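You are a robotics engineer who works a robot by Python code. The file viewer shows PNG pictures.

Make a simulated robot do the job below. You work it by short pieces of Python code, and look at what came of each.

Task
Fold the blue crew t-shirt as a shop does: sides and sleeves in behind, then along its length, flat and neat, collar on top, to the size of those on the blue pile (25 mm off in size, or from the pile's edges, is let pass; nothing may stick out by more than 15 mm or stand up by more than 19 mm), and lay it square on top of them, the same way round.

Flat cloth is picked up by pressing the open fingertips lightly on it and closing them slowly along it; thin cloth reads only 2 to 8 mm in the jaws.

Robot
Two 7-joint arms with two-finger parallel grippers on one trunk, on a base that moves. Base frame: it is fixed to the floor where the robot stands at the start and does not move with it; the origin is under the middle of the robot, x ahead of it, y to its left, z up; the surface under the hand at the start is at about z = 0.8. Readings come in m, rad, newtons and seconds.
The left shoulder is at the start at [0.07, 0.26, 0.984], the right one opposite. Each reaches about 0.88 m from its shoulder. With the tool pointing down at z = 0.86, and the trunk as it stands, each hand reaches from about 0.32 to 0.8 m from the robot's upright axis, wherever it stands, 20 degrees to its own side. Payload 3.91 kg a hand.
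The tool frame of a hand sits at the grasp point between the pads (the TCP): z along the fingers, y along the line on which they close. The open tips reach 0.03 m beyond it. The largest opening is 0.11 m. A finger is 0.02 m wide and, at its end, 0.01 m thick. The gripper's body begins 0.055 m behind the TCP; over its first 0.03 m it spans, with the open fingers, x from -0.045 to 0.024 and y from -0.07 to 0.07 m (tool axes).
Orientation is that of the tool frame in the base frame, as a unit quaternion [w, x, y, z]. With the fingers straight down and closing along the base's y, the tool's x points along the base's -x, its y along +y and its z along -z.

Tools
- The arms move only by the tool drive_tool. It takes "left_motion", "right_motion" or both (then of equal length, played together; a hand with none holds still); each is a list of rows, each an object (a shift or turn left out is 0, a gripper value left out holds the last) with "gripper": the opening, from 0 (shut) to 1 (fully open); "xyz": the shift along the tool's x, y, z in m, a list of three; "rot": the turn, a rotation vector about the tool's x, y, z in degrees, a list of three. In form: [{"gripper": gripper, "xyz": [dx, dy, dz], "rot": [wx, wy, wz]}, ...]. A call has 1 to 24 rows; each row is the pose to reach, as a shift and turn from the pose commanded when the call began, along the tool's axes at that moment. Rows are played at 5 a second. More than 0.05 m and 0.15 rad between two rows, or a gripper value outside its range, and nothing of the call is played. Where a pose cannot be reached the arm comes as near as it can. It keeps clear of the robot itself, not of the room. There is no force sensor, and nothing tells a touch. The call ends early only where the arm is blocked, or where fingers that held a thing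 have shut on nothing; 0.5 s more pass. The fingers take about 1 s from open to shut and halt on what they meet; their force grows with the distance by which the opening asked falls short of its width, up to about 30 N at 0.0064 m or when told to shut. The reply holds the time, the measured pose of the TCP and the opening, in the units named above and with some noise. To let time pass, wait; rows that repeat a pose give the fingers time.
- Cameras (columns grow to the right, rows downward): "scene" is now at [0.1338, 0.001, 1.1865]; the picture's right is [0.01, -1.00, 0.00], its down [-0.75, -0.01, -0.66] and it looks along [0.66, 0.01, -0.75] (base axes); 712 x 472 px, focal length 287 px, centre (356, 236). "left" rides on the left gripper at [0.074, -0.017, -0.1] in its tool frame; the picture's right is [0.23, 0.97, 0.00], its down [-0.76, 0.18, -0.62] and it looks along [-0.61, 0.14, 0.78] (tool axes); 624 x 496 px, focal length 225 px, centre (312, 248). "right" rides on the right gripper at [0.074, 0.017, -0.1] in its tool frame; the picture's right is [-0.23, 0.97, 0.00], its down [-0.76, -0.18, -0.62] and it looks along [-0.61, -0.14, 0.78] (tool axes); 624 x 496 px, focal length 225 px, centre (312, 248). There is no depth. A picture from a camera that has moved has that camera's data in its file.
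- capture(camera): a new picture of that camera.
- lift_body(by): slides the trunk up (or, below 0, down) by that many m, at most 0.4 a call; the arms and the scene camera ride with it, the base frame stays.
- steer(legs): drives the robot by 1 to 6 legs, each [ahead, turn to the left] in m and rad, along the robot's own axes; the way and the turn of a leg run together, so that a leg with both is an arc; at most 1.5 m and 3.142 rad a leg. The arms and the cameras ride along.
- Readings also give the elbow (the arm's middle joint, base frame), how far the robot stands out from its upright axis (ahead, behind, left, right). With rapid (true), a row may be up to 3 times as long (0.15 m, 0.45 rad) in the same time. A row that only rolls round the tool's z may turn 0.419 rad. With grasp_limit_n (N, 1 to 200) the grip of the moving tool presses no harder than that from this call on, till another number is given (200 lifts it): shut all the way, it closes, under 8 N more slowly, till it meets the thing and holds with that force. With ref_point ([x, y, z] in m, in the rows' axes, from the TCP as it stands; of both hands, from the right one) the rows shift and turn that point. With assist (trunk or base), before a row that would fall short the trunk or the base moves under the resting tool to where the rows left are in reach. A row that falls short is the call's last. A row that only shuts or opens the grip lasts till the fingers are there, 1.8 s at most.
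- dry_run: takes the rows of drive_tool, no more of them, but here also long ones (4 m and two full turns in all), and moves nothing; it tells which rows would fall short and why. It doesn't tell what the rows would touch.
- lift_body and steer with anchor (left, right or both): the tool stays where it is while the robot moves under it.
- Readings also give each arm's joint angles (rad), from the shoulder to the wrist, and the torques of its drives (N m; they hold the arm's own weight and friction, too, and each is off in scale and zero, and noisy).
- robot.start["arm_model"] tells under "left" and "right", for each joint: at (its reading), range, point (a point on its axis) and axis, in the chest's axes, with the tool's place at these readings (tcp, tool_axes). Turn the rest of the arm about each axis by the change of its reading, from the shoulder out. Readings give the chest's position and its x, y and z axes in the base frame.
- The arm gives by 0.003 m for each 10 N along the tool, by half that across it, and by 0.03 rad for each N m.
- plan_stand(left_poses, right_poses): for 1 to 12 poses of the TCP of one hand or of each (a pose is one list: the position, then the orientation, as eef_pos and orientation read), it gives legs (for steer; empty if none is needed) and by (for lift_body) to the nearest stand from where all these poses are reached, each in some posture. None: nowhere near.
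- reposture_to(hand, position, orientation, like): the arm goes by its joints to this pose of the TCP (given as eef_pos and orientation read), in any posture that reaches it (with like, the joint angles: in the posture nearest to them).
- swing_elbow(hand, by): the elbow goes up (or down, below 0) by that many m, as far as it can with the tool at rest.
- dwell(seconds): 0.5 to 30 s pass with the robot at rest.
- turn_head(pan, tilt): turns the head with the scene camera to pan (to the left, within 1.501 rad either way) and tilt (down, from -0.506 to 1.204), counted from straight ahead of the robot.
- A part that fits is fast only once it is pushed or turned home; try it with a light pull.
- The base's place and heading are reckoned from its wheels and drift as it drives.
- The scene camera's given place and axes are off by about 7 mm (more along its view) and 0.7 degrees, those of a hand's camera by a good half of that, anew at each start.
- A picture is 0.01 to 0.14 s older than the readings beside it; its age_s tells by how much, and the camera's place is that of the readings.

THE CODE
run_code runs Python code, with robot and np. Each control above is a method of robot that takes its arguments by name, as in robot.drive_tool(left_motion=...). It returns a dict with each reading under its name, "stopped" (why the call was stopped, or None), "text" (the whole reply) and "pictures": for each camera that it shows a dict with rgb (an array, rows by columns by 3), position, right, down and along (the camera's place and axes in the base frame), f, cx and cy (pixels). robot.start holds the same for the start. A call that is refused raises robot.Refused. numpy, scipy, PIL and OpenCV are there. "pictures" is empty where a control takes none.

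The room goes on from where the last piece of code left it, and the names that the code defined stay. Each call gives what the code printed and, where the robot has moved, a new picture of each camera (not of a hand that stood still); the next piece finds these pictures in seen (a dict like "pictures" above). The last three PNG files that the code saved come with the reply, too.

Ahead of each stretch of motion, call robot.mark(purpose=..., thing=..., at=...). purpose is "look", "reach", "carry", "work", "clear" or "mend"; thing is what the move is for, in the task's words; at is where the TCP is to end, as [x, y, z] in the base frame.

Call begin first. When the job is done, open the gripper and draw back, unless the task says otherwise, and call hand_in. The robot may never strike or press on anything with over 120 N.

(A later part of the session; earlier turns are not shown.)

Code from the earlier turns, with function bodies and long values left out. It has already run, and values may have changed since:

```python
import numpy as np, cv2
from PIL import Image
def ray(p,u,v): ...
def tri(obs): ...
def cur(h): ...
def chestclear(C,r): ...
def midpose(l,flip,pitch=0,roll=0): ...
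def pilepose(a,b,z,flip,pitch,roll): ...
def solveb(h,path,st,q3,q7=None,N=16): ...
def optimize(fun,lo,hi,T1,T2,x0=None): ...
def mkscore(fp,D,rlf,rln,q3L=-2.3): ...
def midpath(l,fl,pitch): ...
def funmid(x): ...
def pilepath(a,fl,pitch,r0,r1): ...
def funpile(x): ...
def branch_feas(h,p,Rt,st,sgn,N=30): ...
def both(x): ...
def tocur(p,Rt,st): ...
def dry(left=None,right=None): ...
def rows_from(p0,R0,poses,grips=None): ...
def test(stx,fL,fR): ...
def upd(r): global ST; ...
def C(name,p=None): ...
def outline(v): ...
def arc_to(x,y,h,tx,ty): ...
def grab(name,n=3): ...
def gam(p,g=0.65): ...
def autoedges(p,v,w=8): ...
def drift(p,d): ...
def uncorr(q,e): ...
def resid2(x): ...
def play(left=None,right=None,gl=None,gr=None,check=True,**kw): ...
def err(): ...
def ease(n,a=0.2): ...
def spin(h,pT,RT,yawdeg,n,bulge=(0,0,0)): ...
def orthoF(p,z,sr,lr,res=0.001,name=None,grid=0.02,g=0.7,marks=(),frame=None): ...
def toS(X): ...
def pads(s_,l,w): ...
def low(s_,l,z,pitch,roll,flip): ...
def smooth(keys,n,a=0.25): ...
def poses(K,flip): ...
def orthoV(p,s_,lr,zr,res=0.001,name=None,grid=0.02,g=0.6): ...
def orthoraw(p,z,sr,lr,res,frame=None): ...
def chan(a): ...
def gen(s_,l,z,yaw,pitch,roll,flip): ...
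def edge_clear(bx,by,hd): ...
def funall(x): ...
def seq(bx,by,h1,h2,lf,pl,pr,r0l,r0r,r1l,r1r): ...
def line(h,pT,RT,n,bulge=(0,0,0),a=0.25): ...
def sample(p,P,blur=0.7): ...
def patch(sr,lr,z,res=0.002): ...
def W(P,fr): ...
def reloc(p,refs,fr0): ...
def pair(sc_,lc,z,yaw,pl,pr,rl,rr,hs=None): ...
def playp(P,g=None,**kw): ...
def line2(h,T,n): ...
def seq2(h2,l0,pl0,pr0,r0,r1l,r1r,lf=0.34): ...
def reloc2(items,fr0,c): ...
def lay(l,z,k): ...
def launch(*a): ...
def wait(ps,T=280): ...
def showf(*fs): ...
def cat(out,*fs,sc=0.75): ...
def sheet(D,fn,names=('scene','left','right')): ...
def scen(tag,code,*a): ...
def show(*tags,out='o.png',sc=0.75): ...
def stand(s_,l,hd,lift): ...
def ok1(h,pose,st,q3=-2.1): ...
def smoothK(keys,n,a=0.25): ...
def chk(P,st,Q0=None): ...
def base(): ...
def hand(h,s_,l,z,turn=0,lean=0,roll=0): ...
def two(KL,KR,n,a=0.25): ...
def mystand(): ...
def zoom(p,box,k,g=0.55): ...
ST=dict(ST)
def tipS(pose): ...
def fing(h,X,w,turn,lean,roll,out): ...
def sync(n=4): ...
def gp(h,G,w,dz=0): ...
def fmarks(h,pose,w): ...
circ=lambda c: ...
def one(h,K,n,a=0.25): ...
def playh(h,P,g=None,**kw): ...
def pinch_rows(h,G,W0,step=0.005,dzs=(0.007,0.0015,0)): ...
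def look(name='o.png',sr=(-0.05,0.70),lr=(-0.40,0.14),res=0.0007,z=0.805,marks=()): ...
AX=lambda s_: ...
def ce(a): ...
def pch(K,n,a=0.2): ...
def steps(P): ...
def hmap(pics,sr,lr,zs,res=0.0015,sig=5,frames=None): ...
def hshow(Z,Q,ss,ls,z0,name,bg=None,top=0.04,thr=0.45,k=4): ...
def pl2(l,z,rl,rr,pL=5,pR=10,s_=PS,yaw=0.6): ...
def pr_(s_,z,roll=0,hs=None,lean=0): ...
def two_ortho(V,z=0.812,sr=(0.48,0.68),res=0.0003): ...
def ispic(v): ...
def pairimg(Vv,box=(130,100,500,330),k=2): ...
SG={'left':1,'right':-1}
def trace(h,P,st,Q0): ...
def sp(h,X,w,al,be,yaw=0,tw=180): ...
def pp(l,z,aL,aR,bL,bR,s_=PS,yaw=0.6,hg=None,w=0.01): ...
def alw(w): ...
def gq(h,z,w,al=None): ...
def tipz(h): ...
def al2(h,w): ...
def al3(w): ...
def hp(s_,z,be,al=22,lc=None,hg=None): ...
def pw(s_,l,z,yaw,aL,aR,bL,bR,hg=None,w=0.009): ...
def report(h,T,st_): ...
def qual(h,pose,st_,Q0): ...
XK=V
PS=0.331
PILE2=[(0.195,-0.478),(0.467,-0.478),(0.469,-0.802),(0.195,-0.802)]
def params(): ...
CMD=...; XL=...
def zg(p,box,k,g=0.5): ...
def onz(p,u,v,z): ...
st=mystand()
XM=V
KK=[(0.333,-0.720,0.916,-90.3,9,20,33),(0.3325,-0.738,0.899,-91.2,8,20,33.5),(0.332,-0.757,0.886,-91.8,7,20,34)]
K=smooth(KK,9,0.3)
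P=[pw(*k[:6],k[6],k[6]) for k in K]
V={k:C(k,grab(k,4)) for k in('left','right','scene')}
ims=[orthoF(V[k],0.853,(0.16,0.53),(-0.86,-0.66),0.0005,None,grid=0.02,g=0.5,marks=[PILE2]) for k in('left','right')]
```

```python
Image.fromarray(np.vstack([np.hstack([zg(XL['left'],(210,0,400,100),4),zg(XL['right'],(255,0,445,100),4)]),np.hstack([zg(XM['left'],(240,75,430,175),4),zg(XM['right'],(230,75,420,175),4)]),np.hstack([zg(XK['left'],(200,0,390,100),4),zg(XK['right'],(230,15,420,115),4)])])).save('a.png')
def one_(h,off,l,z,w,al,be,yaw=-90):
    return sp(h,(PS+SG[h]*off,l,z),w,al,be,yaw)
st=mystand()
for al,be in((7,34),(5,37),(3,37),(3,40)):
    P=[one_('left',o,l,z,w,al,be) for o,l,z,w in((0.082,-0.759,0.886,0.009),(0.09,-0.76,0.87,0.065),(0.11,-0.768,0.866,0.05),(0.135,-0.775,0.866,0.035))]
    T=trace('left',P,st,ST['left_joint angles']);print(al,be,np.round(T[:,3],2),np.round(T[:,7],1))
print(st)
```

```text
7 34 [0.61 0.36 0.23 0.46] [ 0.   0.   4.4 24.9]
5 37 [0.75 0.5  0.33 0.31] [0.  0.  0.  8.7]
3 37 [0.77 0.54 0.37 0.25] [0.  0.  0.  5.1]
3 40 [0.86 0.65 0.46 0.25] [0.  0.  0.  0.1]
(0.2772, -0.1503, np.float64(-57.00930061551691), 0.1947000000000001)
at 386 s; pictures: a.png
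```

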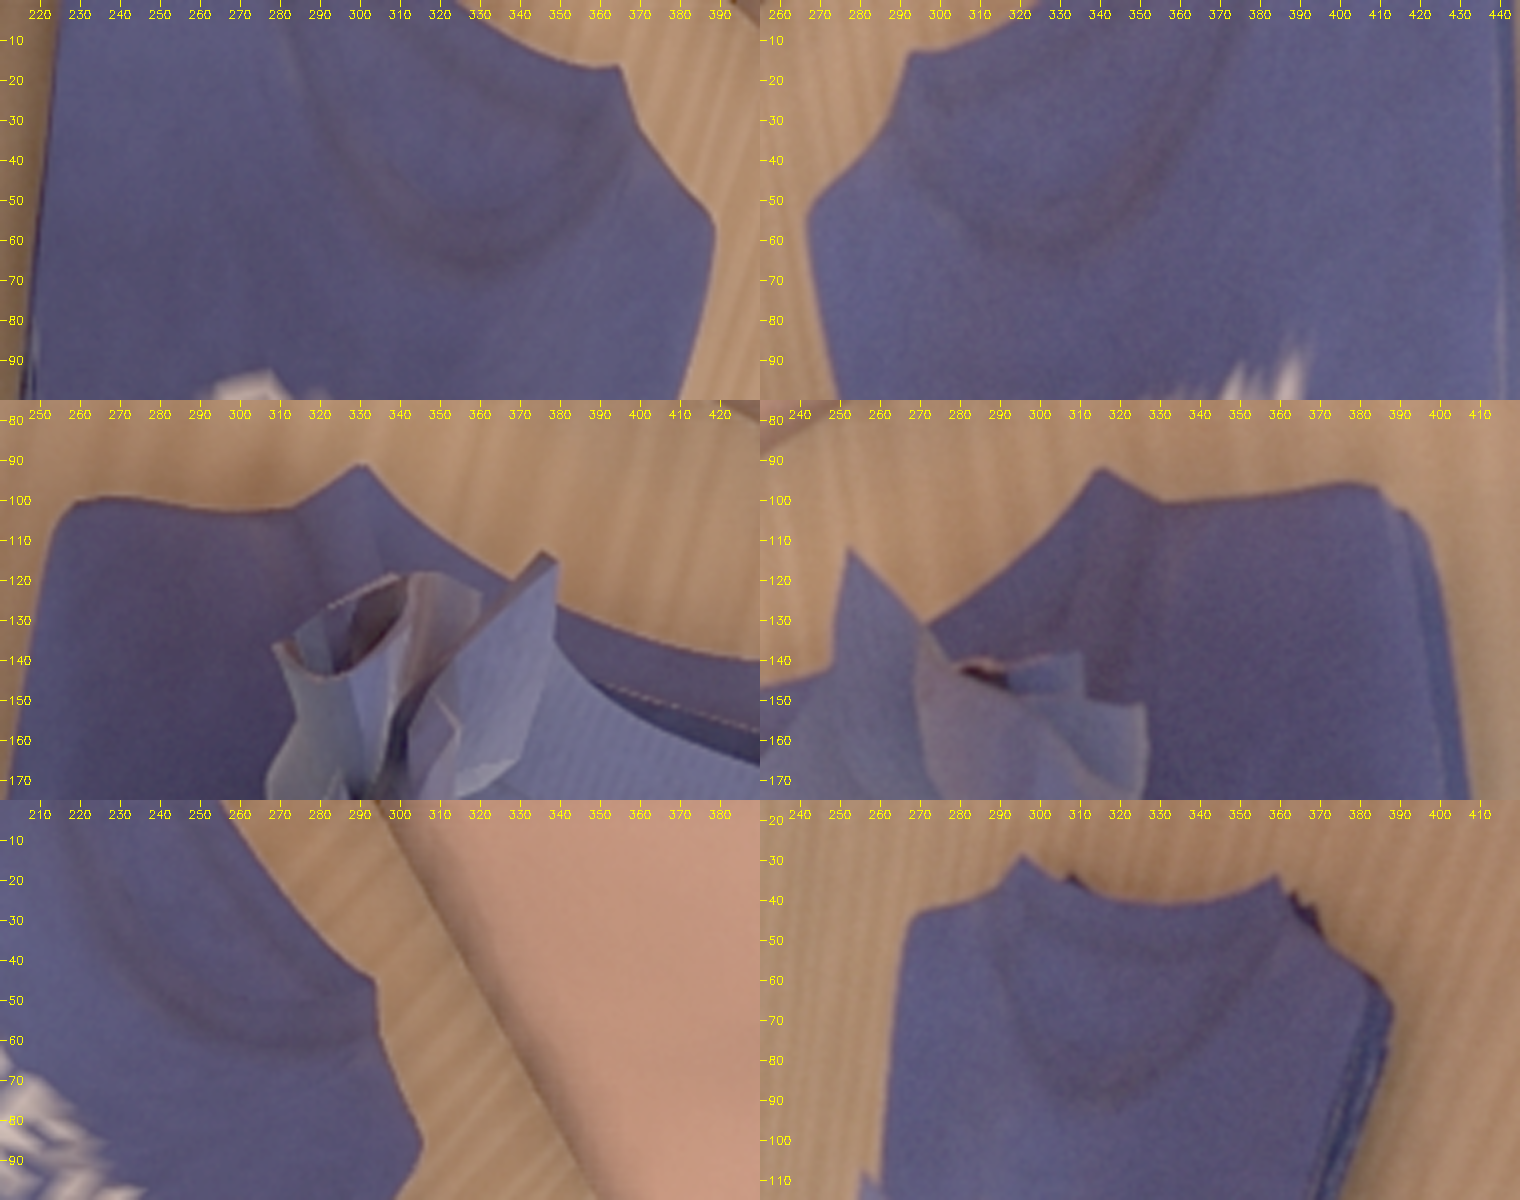

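```python
for nm,obs in(('far tip',[(XL['right'],292.5,12.5),(XM['left'],330.5,90.5),(XK['right'],295.5,28.5)]),('near tip',[(XL['left'],365,16),(XM['right'],315.5,91.5),(XK['right'],359,33.5),(XK['left'],293.5,45)]),('neck',[(XL['left'],327,65),(XL['right'],327,60),(XK['right'],318,86)])):
    X,e=tri(obs);print(nm,np.round(toS(X),4),e)
Z,Q,ss,ls=hmap([XL['left'],XL['right'],XK['right']],(0.19,0.47),(-0.83,-0.62),np.arange(0.835,0.87,0.001),sig=7)
hshow(Z,Q,ss,ls,0.8,'a.png',top=0.07,thr=0.5)
```

```text
far tip [ 0.404 -0.836  0.839] [array([-0.2,  0.4]), array([0.2, 0.1]), array([ 0.1, -0.2])]
near tip [ 0.258 -0.837  0.84 ] [array([-0.2,  0.7]), array([-0. , -1.1]), array([-0.2, -0.4]), array([-0.2,  0.2])]
neck [ 0.324 -0.737  0.866] [array([-2. , -2.8]), array([11.2, -6.8]), array([-7.4,  1.4])]
at 386 s; pictures: a.png
```

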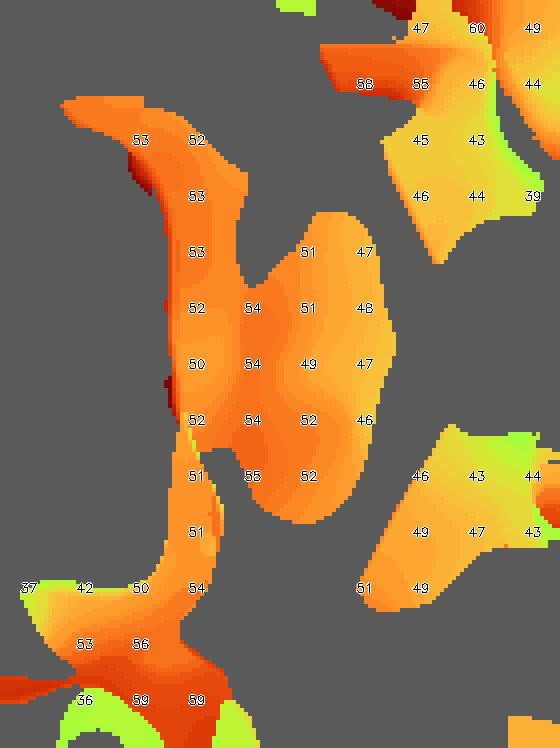

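```python
def inner(h):
    p,Rt=CMD[h];return None
LL={'left':-0.757-0.0812*np.sin(np.radians(1.8)),'right':-0.757+0.0812*np.sin(np.radians(1.8))}
P={};G={}
KS={'left':[(0.0822,0.886,0.009,7,34,0),(0.083,0.884,0.024,6,35,0.001),(0.085,0.879,0.045,5,36,0.002),(0.088,0.873,0.062,4,37,0.003),(0.090,0.870,0.066,4,37.5,0.004)],
    'right':[(0.0802,0.886,0.009,20,34,0),(0.081,0.884,0.024,16,33,0.001),(0.083,0.879,0.045,11,31,0.002),(0.086,0.873,0.062,7,29,0.004),(0.088,0.870,0.066,6,28,0.006)]}
for h in SG:
    K=pch(KS[h],7,0.2);yw=np.linspace(-91.8,-90.5,8)[1:]
    P[h]=[one_(h,o,LL[h]-dl,z,w,al,be,y) for (o,z,w,al,be,dl),y in zip(K,yw)];G[h]=list(np.maximum(K[:,2],0.013)/0.11);print(steps([CMD[h]]+P[h]),np.round(K[:,2],3))
robot.mark(purpose='work',thing='blue crew t-shirt: let go on the blue pile and spread the sides',at=[float(x) for x in P['left'][-1][0]])
r=play(P['left'],P['right'],G['left'],G['right']);err()
V={k:C(k,grab(k,4)) for k in('left','right','scene')};XP=V
Image.fromarray(zg(V['scene'],(170,80,400,290),4.6,0.55)).save('b.png')
Image.fromarray(pairimg(V,(150,60,480,320),2.3)).save('a.png')
```

```text
[(np.float64(0.002), 0.009), (np.float64(0.006), 0.017), (np.float64(0.009), 0.017), (np.float64(0.009), 0.018), (np.float64(0.008), 0.016), (np.float64(0.004), 0.008), (np.float64(0.001), 0.004)] [0.013 0.024 0.038 0.052 0.062 0.065 0.066]
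[(np.float64(0.002), 0.023), (np.float64(0.005), 0.05), (np.float64(0.008), 0.063), (np.float64(0.008), 0.061), (np.float64(0.007), 0.048), (np.float64(0.004), 0.021), (np.float64(0.001), 0.006)] [0.013 0.024 0.038 0.052 0.062 0.065 0.066]
left err mm [0.1 0.5 0.9] deg [ 0.3 -0.1 -0.2] w 0.0655 q [1.539, 0.14, -2.086, 0.511, -0.548, 0.435, -1.307] tau [27.77, 0.14, 3.56, -5.46, 1.12, -0.21, -0.06]
right err mm [0.7 1.  0.9] deg [ 0.  -0.2  0. ] w 0.0655 q [1.698, -0.175, -2.147, 0.929, -1.1, -0.047, 0.145] tau [19.28, 1.77, 5.69, -2.66, -0.05, -0.38, 0.11]
at 388 s; pictures: scene, right, left, b.png, a.png
```

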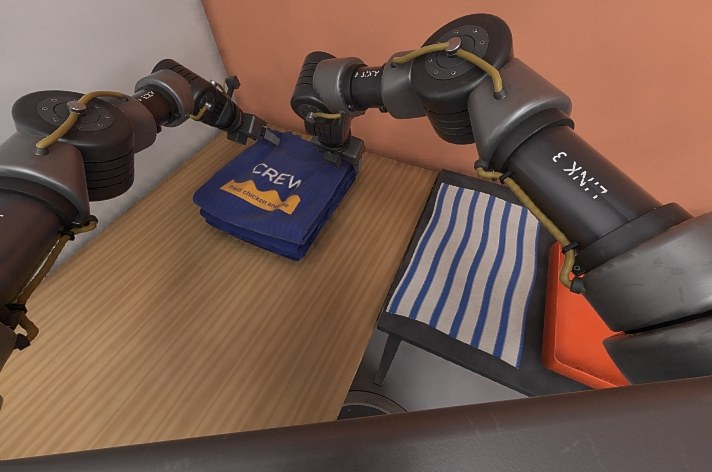

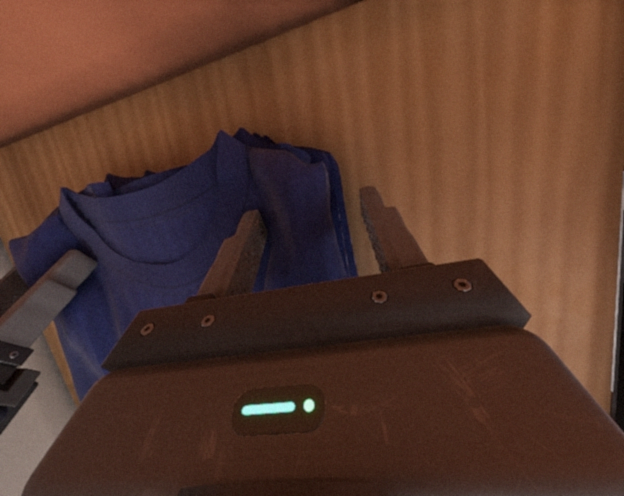

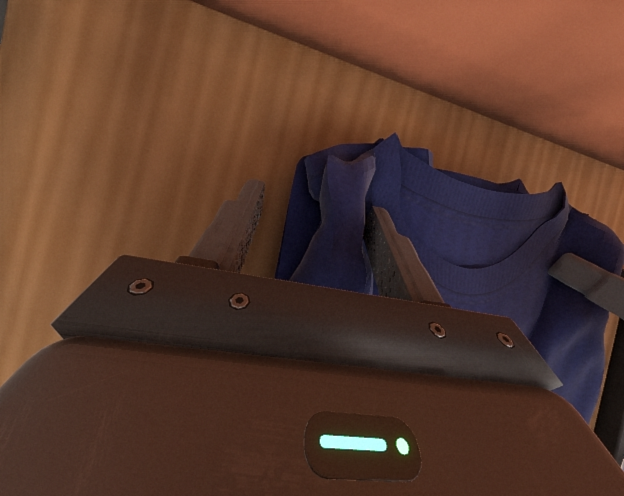

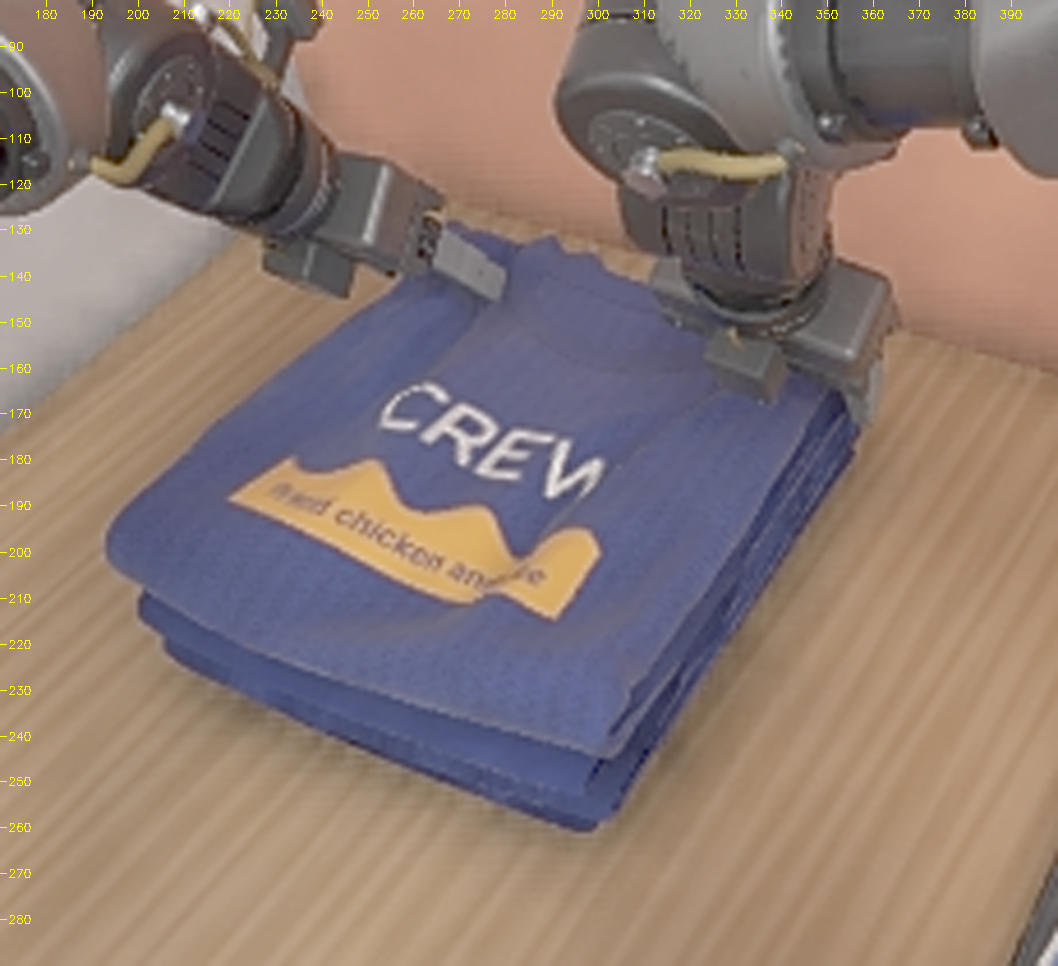

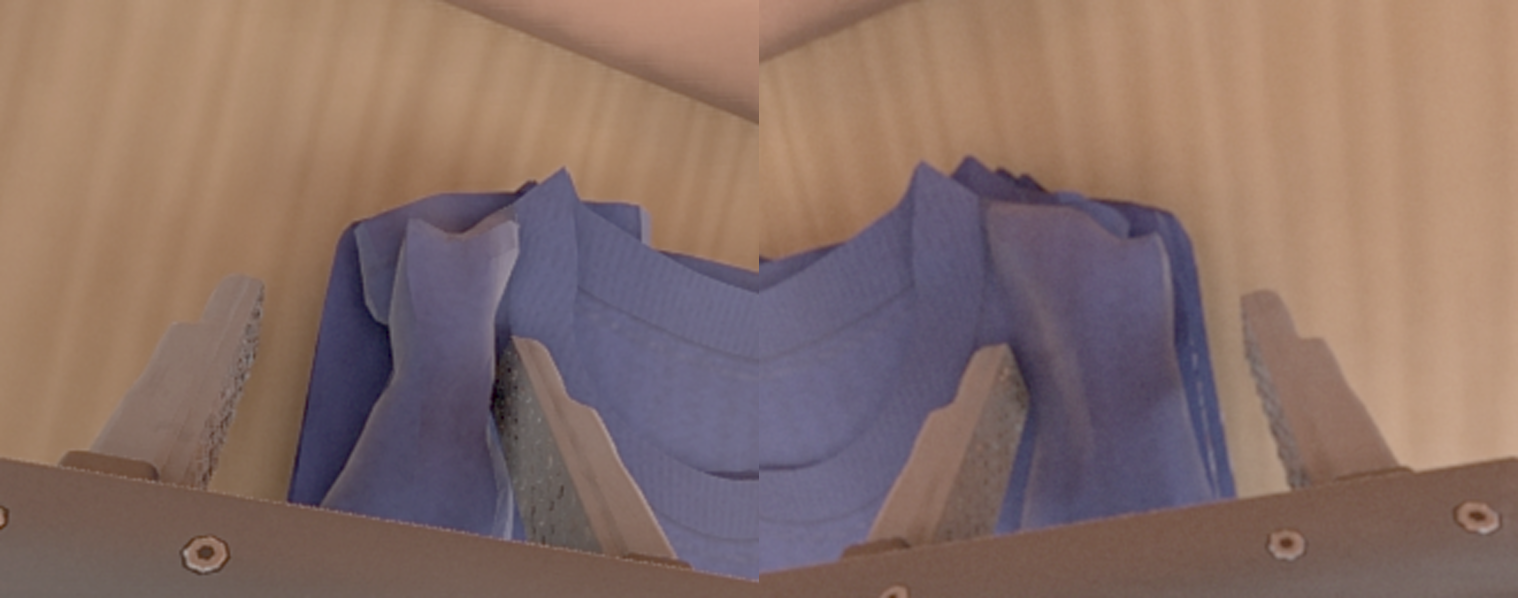

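```python
def tp(h):
    p,Rt=cur(h);w=ST[h+'_grip_width'];X=p+0.03*Rt[:,2]+SG[h]*w/2*Rt[:,1];return np.round(toS(X-[0,0,0.01*abs(Rt[2,0])]),4)
LS={'left':LL['left']-0.004,'right':LL['right']-0.006}
PLf=[one_('left',0.090+d,LS['left'],z,0.066,4,37.5,-90.5) for d,z in((0.0005,0.868),(0.001,0.8655),(0.002,0.8635),(0.002,0.863))]
PRt=[one_('right',0.088+d,LS['right'],z,0.066,6,28,-90.5) for d,z in((0.0005,0.867),(0.001,0.862),(0.002,0.8585),(0.002,0.857))]
robot.mark(purpose='work',thing='blue crew t-shirt: hold it and stroke the shoulders flat',at=[float(x) for x in PLf[-1][0]])
r=play(PLf,PRt);err();print(tp('left'),tp('right'))
V={k:C(k,grab(k,3)) for k in('left','right')}
Image.fromarray(pairimg(V,(150,60,480,320),2.3)).save('a.png')
```

```text
left err mm [-0.8  1.9  2.6] deg [ 0.  -0.  -0.2] w 0.0655 q [1.524, 0.131, -2.093, 0.482, -0.536, 0.449, -1.309] tau [26.03, 1.54, 3.01, -4.86, 0.66, -0.38, -0.2]
right err mm [1.7 1.1 7.5] deg [-0.3 -1.2  0. ] w 0.0658 q [1.684, -0.162, -2.145, 0.944, -1.079, -0.075, 0.155] tau [13.22, 0.92, 3.18, -1.23, -0.5, 0.47, 0.0]
[ 0.422 -0.761  0.866] [ 0.243 -0.76   0.865]
at 390 s; pictures: scene, right, left, a.png
```

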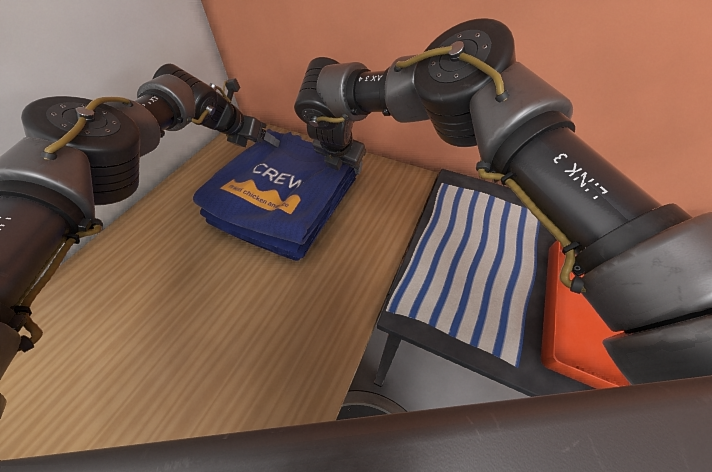

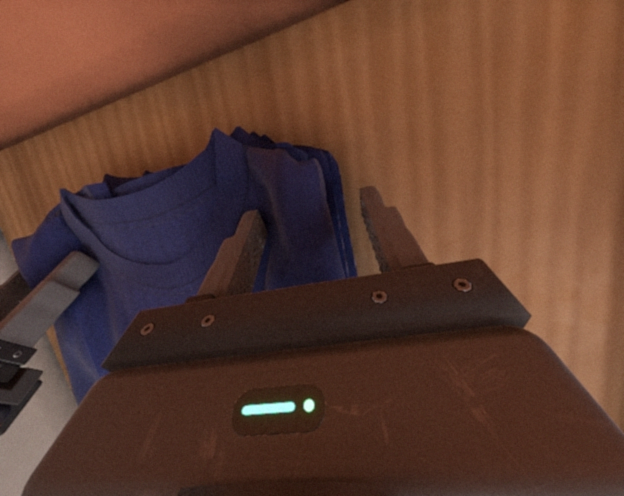

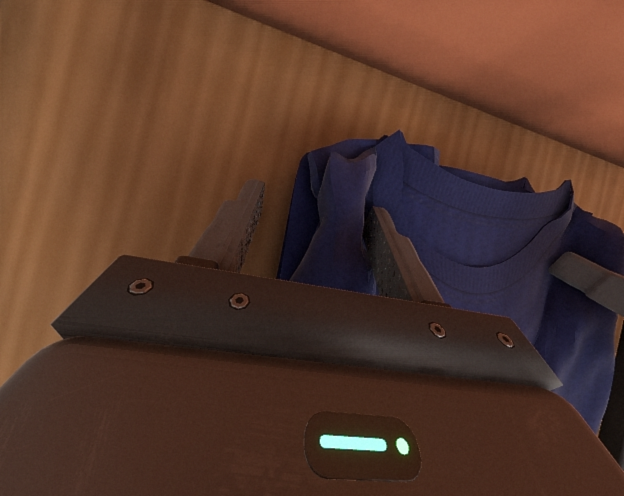

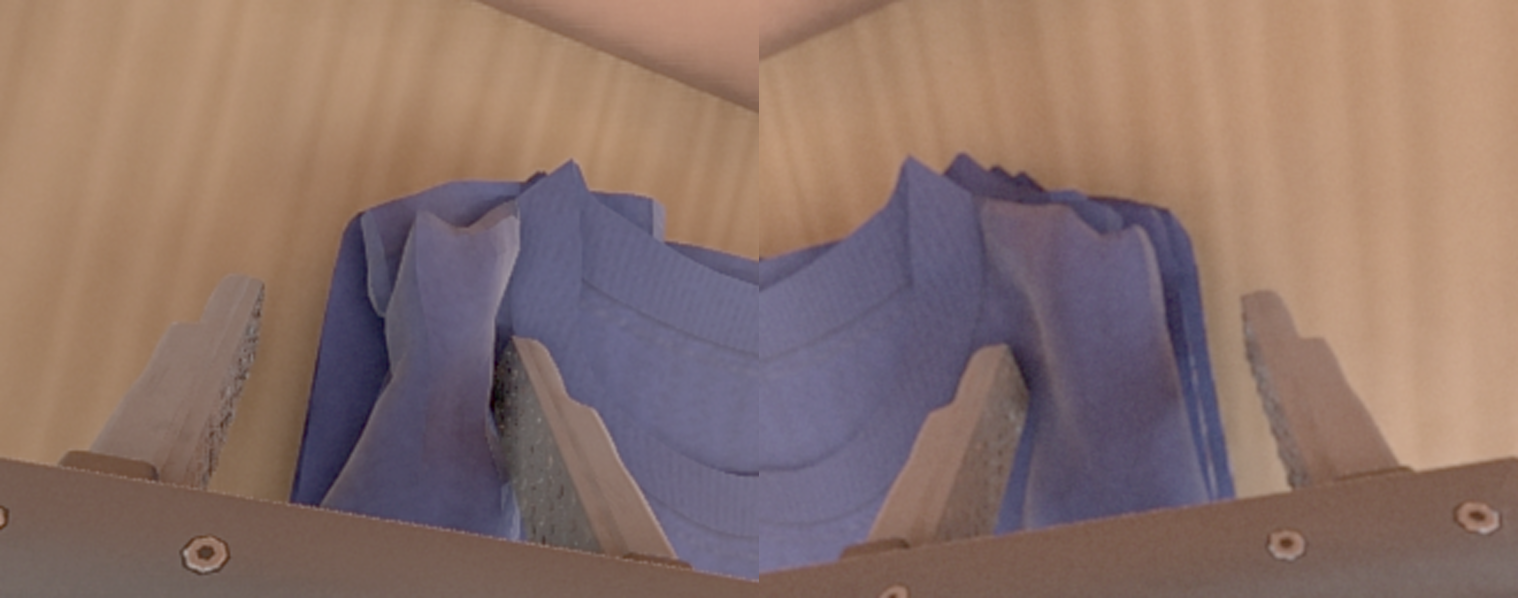

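```python
l0=LS['left']
K=[(0.092,l0,0.8665,0.066,4,37.5),(0.096,l0-0.001,0.868,0.063,4,38),(0.103,l0-0.003,0.8682,0.058,3.7,38.6),(0.110,l0-0.005,0.8682,0.053,3.4,39.2),(0.117,l0-0.007,0.8682,0.048,3.2,39.8),(0.124,l0-0.009,0.868,0.043,3,40.4),(0.131,l0-0.011,0.868,0.038,3,41),(0.137,l0-0.012,0.869,0.034,3,41.5),(0.140,l0-0.012,0.875,0.034,3,41.5),(0.139,l0-0.010,0.888,0.034,3,41.5),(0.133,l0-0.005,0.902,0.034,3,41),(0.125,l0,0.912,0.034,3,40)]
PLf=[one_('left',*k,-90.5) for k in K];GL_=[k[3]/0.11 for k in K]
PRt=[one_('right',0.090,LS['right'],z,0.066,6,28,-90.5) for z in [0.860]+[0.8625]*(len(K)-1)]
r=play(PLf,PRt,GL_,None);err();print(tp('left'),tp('right'))
V={k:C(k,grab(k,4)) for k in('left','right','scene')};XQ=V
Image.fromarray(pairimg(V,(150,60,480,320),2.3)).save('a.png')
Image.fromarray(zg(V['scene'],(170,80,400,290),4.6,0.55)).save('b.png')
```

```text
left err mm [ 0.6  1.  -0.4] deg [ 0.1 -0.1  0.2] w 0.0342 q [1.602, 0.206, -2.037, 0.597, -0.569, 0.386, -1.33] tau [27.42, -1.01, 4.68, -4.87, 1.39, -0.17, -0.22]
right err mm [2.  0.8 3.1] deg [-0.1 -0.7  0.1] w 0.0658 q [1.686, -0.166, -2.145, 0.935, -1.087, -0.066, 0.148] tau [16.87, 1.41, 4.89, -1.77, -0.36, 0.02, -0.03]
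[ 0.457 -0.763  0.912] [ 0.243 -0.76   0.866]
at 396 s; pictures: scene, left, a.png, b.png
```

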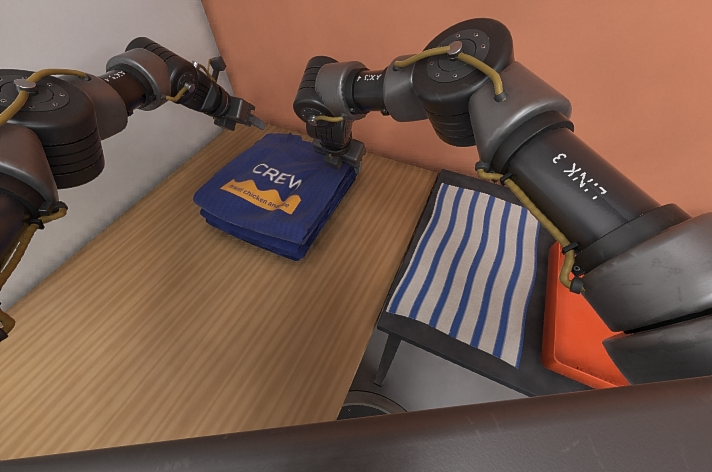

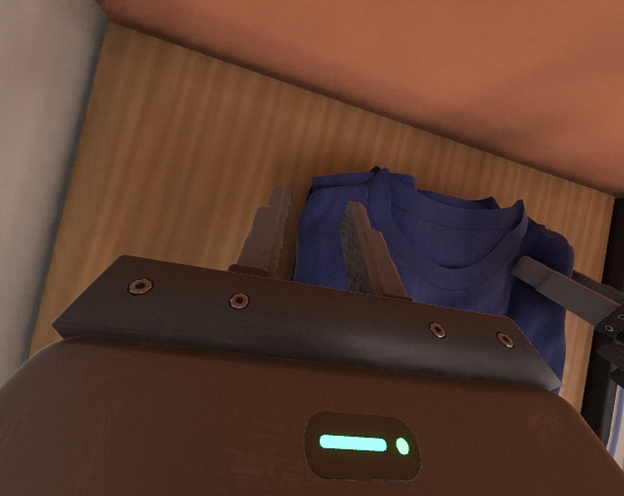

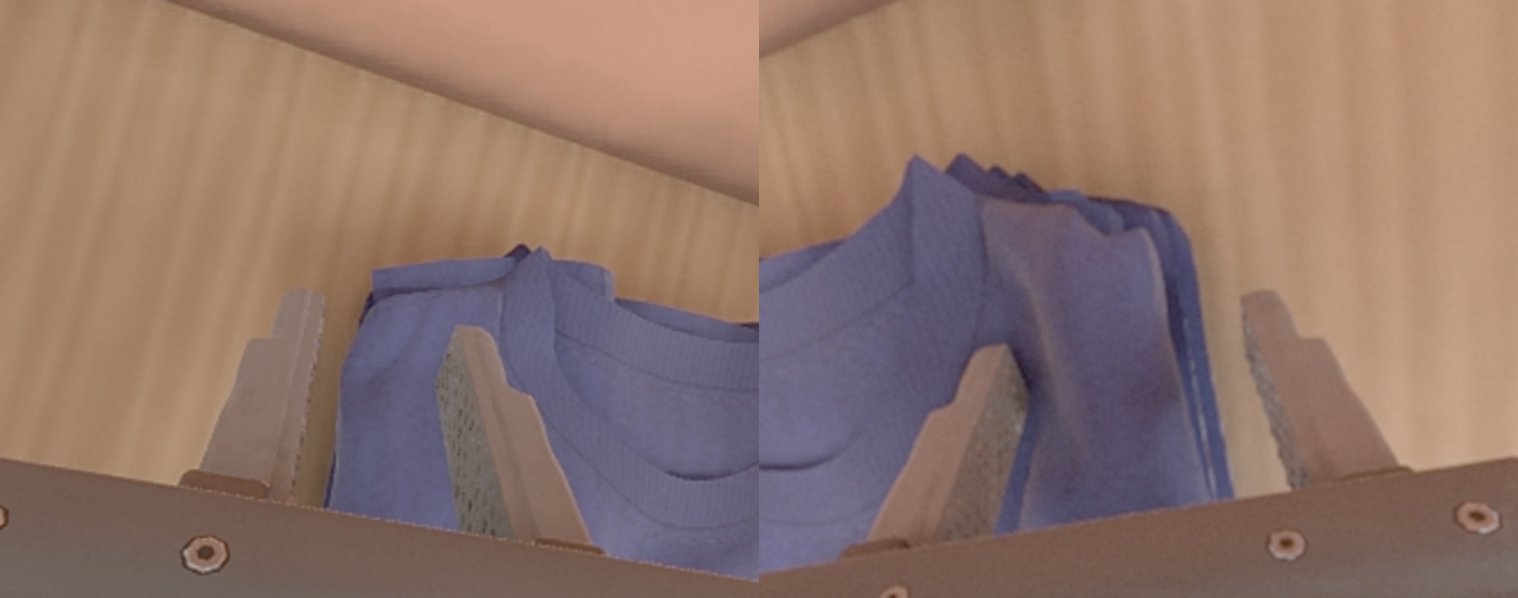

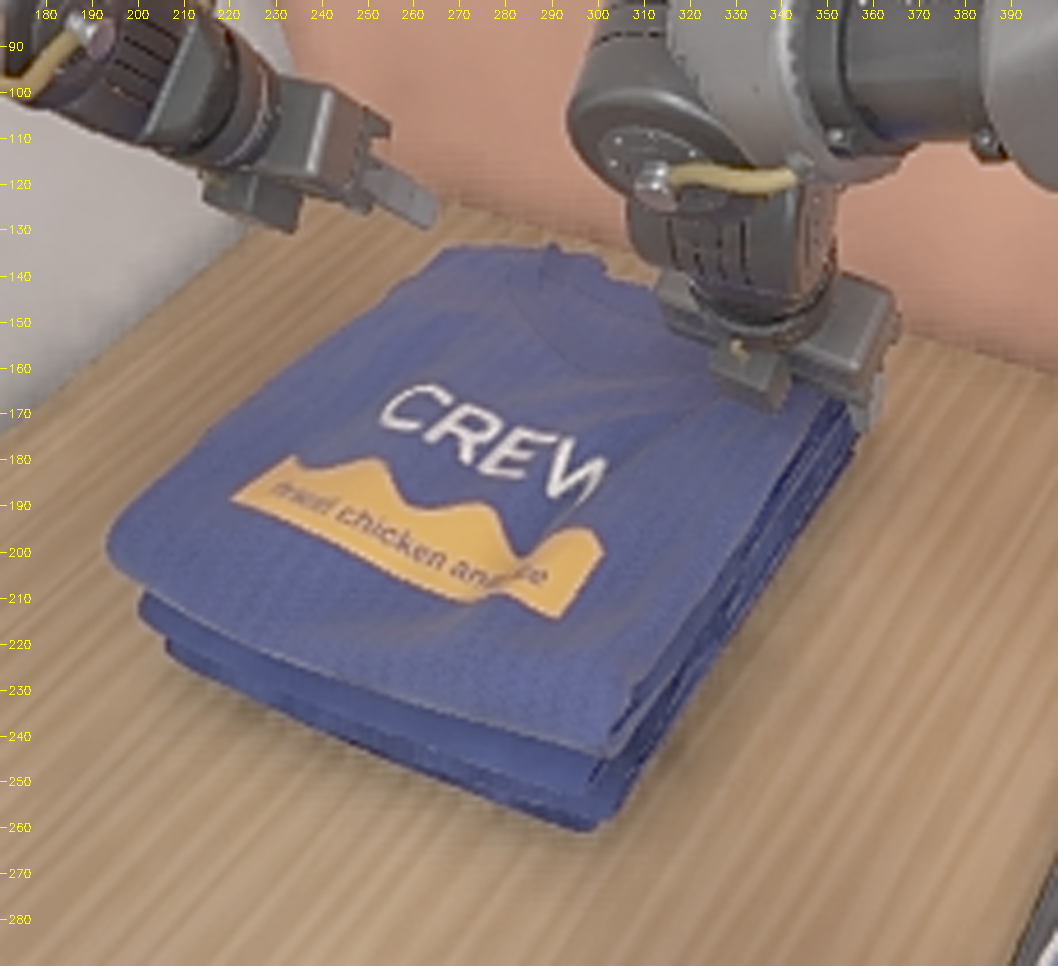

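```python
KL_=pch([(0.125,l0,0.912,0.034,3,40),(0.110,-0.757,0.897,0.034,2,39),(0.102,-0.754,0.878,0.034,1,38),(0.101,-0.754,0.8635,0.034,1,38)],6,0.3)
r0=LS['right']
KR_=[(0.090,r0,0.8625,0.066,6,28)]*5+[(0.090,r0,0.866,0.066,6,28),(0.094,r0-0.001,0.8678,0.063,6,28),(0.101,r0-0.003,0.868,0.058,6,28),(0.108,r0-0.005,0.868,0.053,6,28),(0.115,r0-0.007,0.868,0.048,6,28),(0.122,r0-0.009,0.868,0.043,6,28),(0.129,r0-0.011,0.868,0.038,6,28),(0.136,r0-0.012,0.869,0.034,6,28),(0.139,r0-0.012,0.875,0.034,6,28),(0.139,r0-0.010,0.888,0.034,6,28),(0.135,r0-0.005,0.904,0.034,6,27),(0.130,r0+0.002,0.918,0.034,6,26)]
KL_=list(KL_)+[KL_[-1]]*(len(KR_)-6)
PLf=[one_('left',*k,-90.5) for k in KL_];PRt=[one_('right',*k,-90.5) for k in KR_]
robot.mark(purpose='work',thing='blue crew t-shirt: stroke the near shoulder flat',at=[float(x) for x in PRt[-1][0]])
r=play(PLf,PRt,None,[None]*6+[k[3]/0.11 for k in KR_[6:]]);err();print(tp('left'),tp('right'))
V={k:C(k,grab(k,4)) for k in('left','right','scene')};XR=V
Image.fromarray(pairimg(V,(150,60,480,320),2.3)).save('a.png')
Image.fromarray(zg(V['scene'],(170,80,400,290),4.6,0.55)).save('b.png')
```

```text
left err mm [1.2 1.1 2.7] deg [-0.   0.   0.2] w 0.0342 q [1.559, 0.222, -2.025, 0.721, -0.56, 0.246, -1.321] tau [22.67, -1.45, 4.16, -3.49, 0.44, 0.14, -0.16]
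right err mm [0.8 0.4 0.4] deg [-0.4 -0.  -0.1] w 0.0336 q [1.798, -0.072, -2.068, 1.094, -1.175, -0.037, 0.168] tau [19.54, 1.2, 7.06, -2.75, 0.08, -0.26, -0.02]
[ 0.433 -0.753  0.866] [ 0.202 -0.758  0.918]
at 401 s; pictures: scene, right, left, a.png, b.png
```

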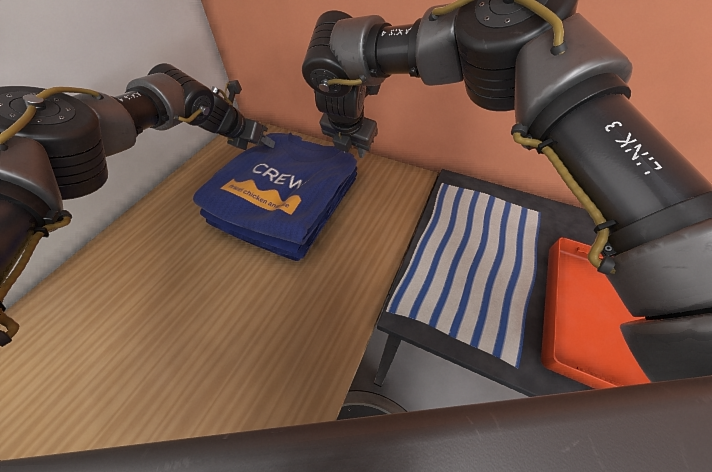

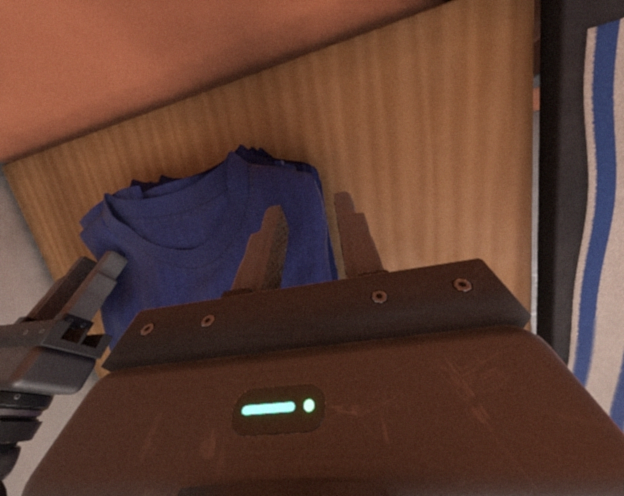

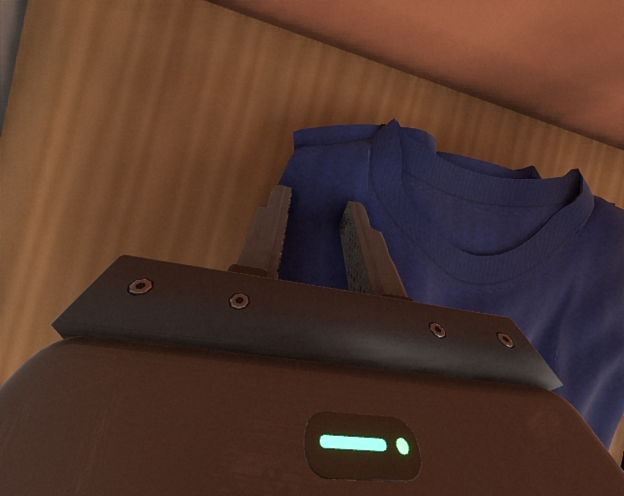

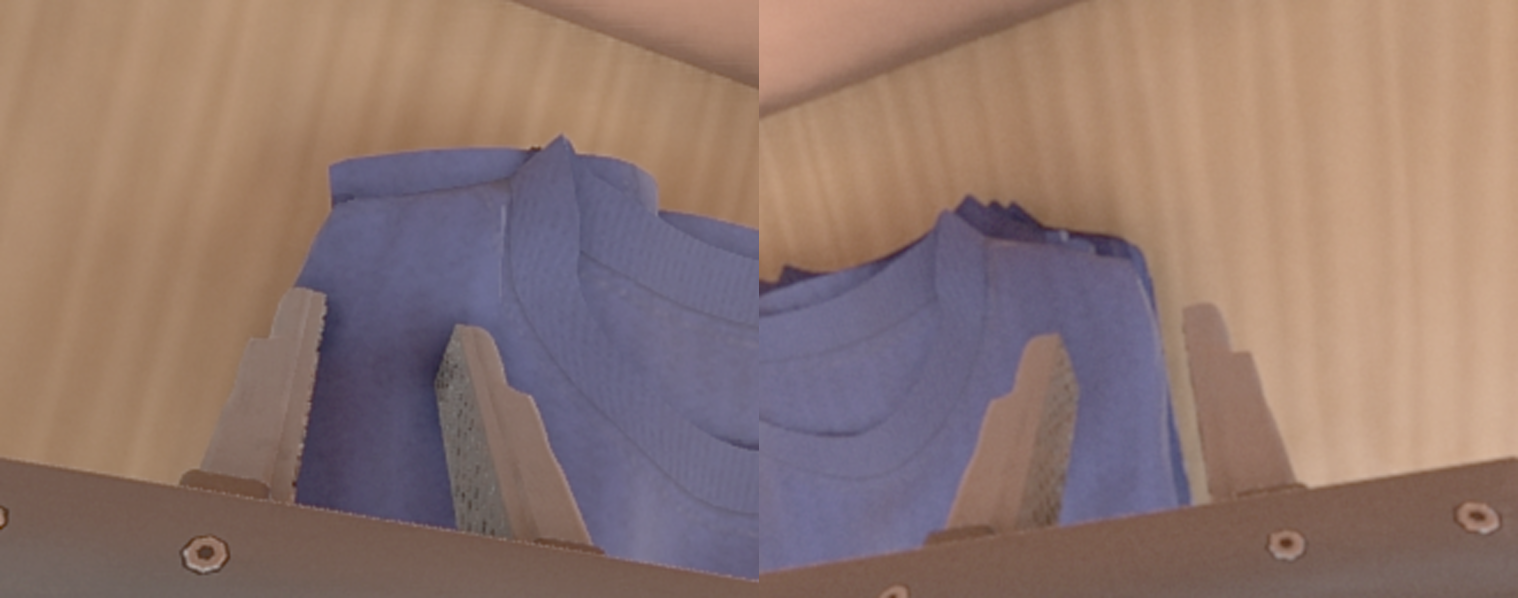

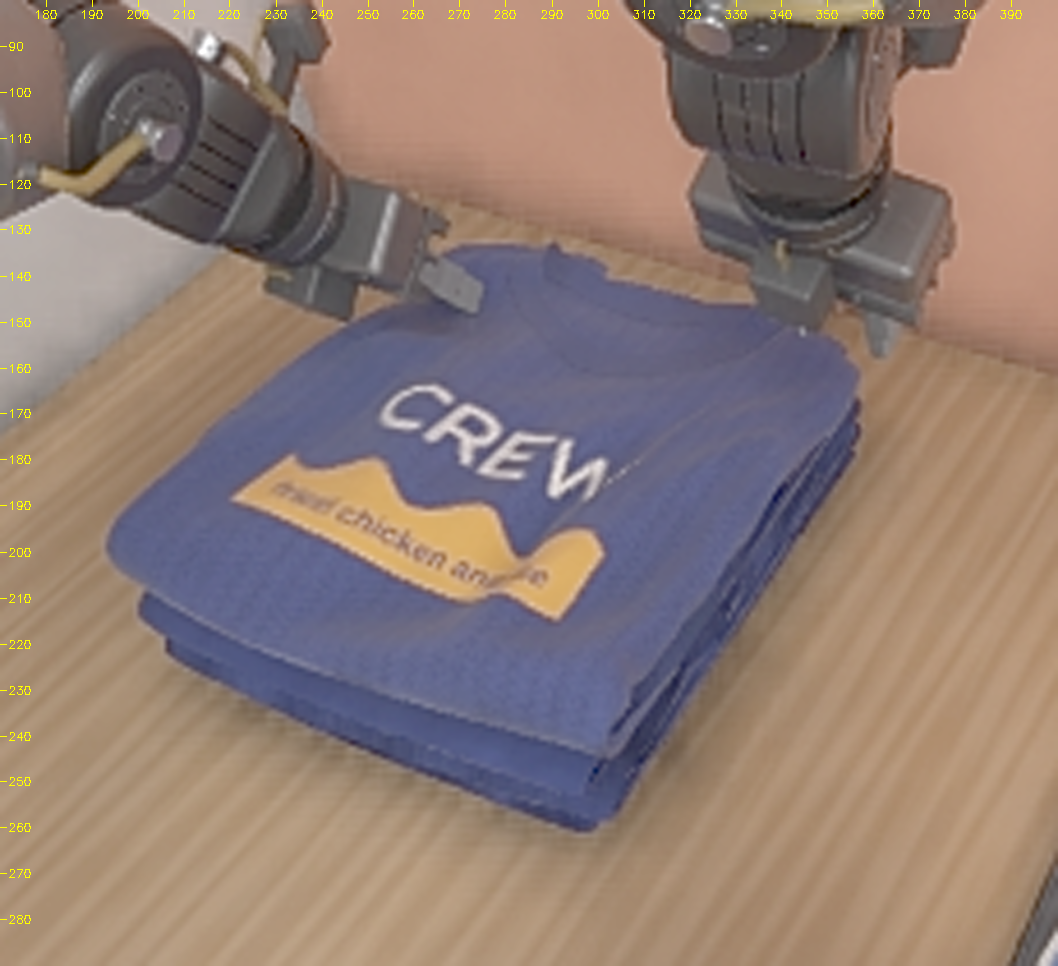

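```python
st=mystand()
KA={'left':[(0.101,-0.754,0.8635,0.034,1,38),(0.101,-0.745,0.90,0.034,2,37),(0.098,-0.69,0.95,0.034,5,33),(0.095,-0.61,0.975,0.034,8,30)],
    'right':[(0.130,r0+0.002,0.918,0.034,6,26),(0.125,-0.735,0.935,0.034,8,26),(0.115,-0.68,0.96,0.034,11,26),(0.105,-0.61,0.975,0.034,14,26)]}
KB={'left':[KA['left'][-1],(0.095,-0.53,0.99,0.034,9,29),(0.095,-0.45,0.995,0.034,10,28)],'right':[KA['right'][-1],(0.108,-0.53,0.99,0.034,18,24),(0.11,-0.45,0.995,0.034,22,21)]}
PA={h:[one_(h,*k,-90.5) for k in smooth(KA[h],11,0.3)] for h in SG};PB={h:[one_(h,*k,-90.5) for k in smooth(KB[h],9,0.3)] for h in SG}
for h in SG:report(h,trace(h,PA[h]+PB[h],st,ST[h+'_joint angles']),st)
robot.mark(purpose='clear',thing='blue crew t-shirt on the blue pile',at=[float(x) for x in PB['left'][-1][0]])
r=play(PA['left'],PA['right'])
YA={k:C(k,grab(k,5)) for k in('left','right')}
r=play(PB['left'],PB['right']);err()
YB={k:C(k,grab(k,5)) for k in('left','right','scene')}
ims=[orthoF(p,0.875,(0.16,0.51),(-0.86,-0.44),0.0006,None,grid=0.02,g=0.5,marks=[PILE2]) for p in(YA['left'],YA['right'],YB['left'],YB['right'])]
Image.fromarray(np.vstack([np.hstack(ims[:2]),np.hstack(ims[2:])])).save('a.png')
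```

```text
left err 0.0 margin 0.49 chest 0.097 end [ 2.    1.02 -1.93  1.93 -0.98  0.16 -1.06]
right err 0.0 margin 0.11 chest 0.024 end [ 2.2  -0.29 -1.89  1.96 -1.1  -0.1   1.28]
left err mm [0.1 1.9 0.4] deg [-0.1 -0.2  0.3] w 0.0342 q [1.991, 1.023, -1.913, 1.941, -0.991, 0.148, -1.058] tau [18.18, -5.48, 8.53, -2.18, 0.92, -0.07, -0.15]
right err mm [0.6 0.5 0.7] deg [-0.1 -0.1 -0.1] w 0.0336 q [2.103, -0.272, -1.787, 1.948, -1.255, -0.14, 1.255] tau [13.2, 7.25, 8.3, -2.06, -0.42, -0.32, 0.03]
at 406 s; pictures: scene, right, left, a.png
```

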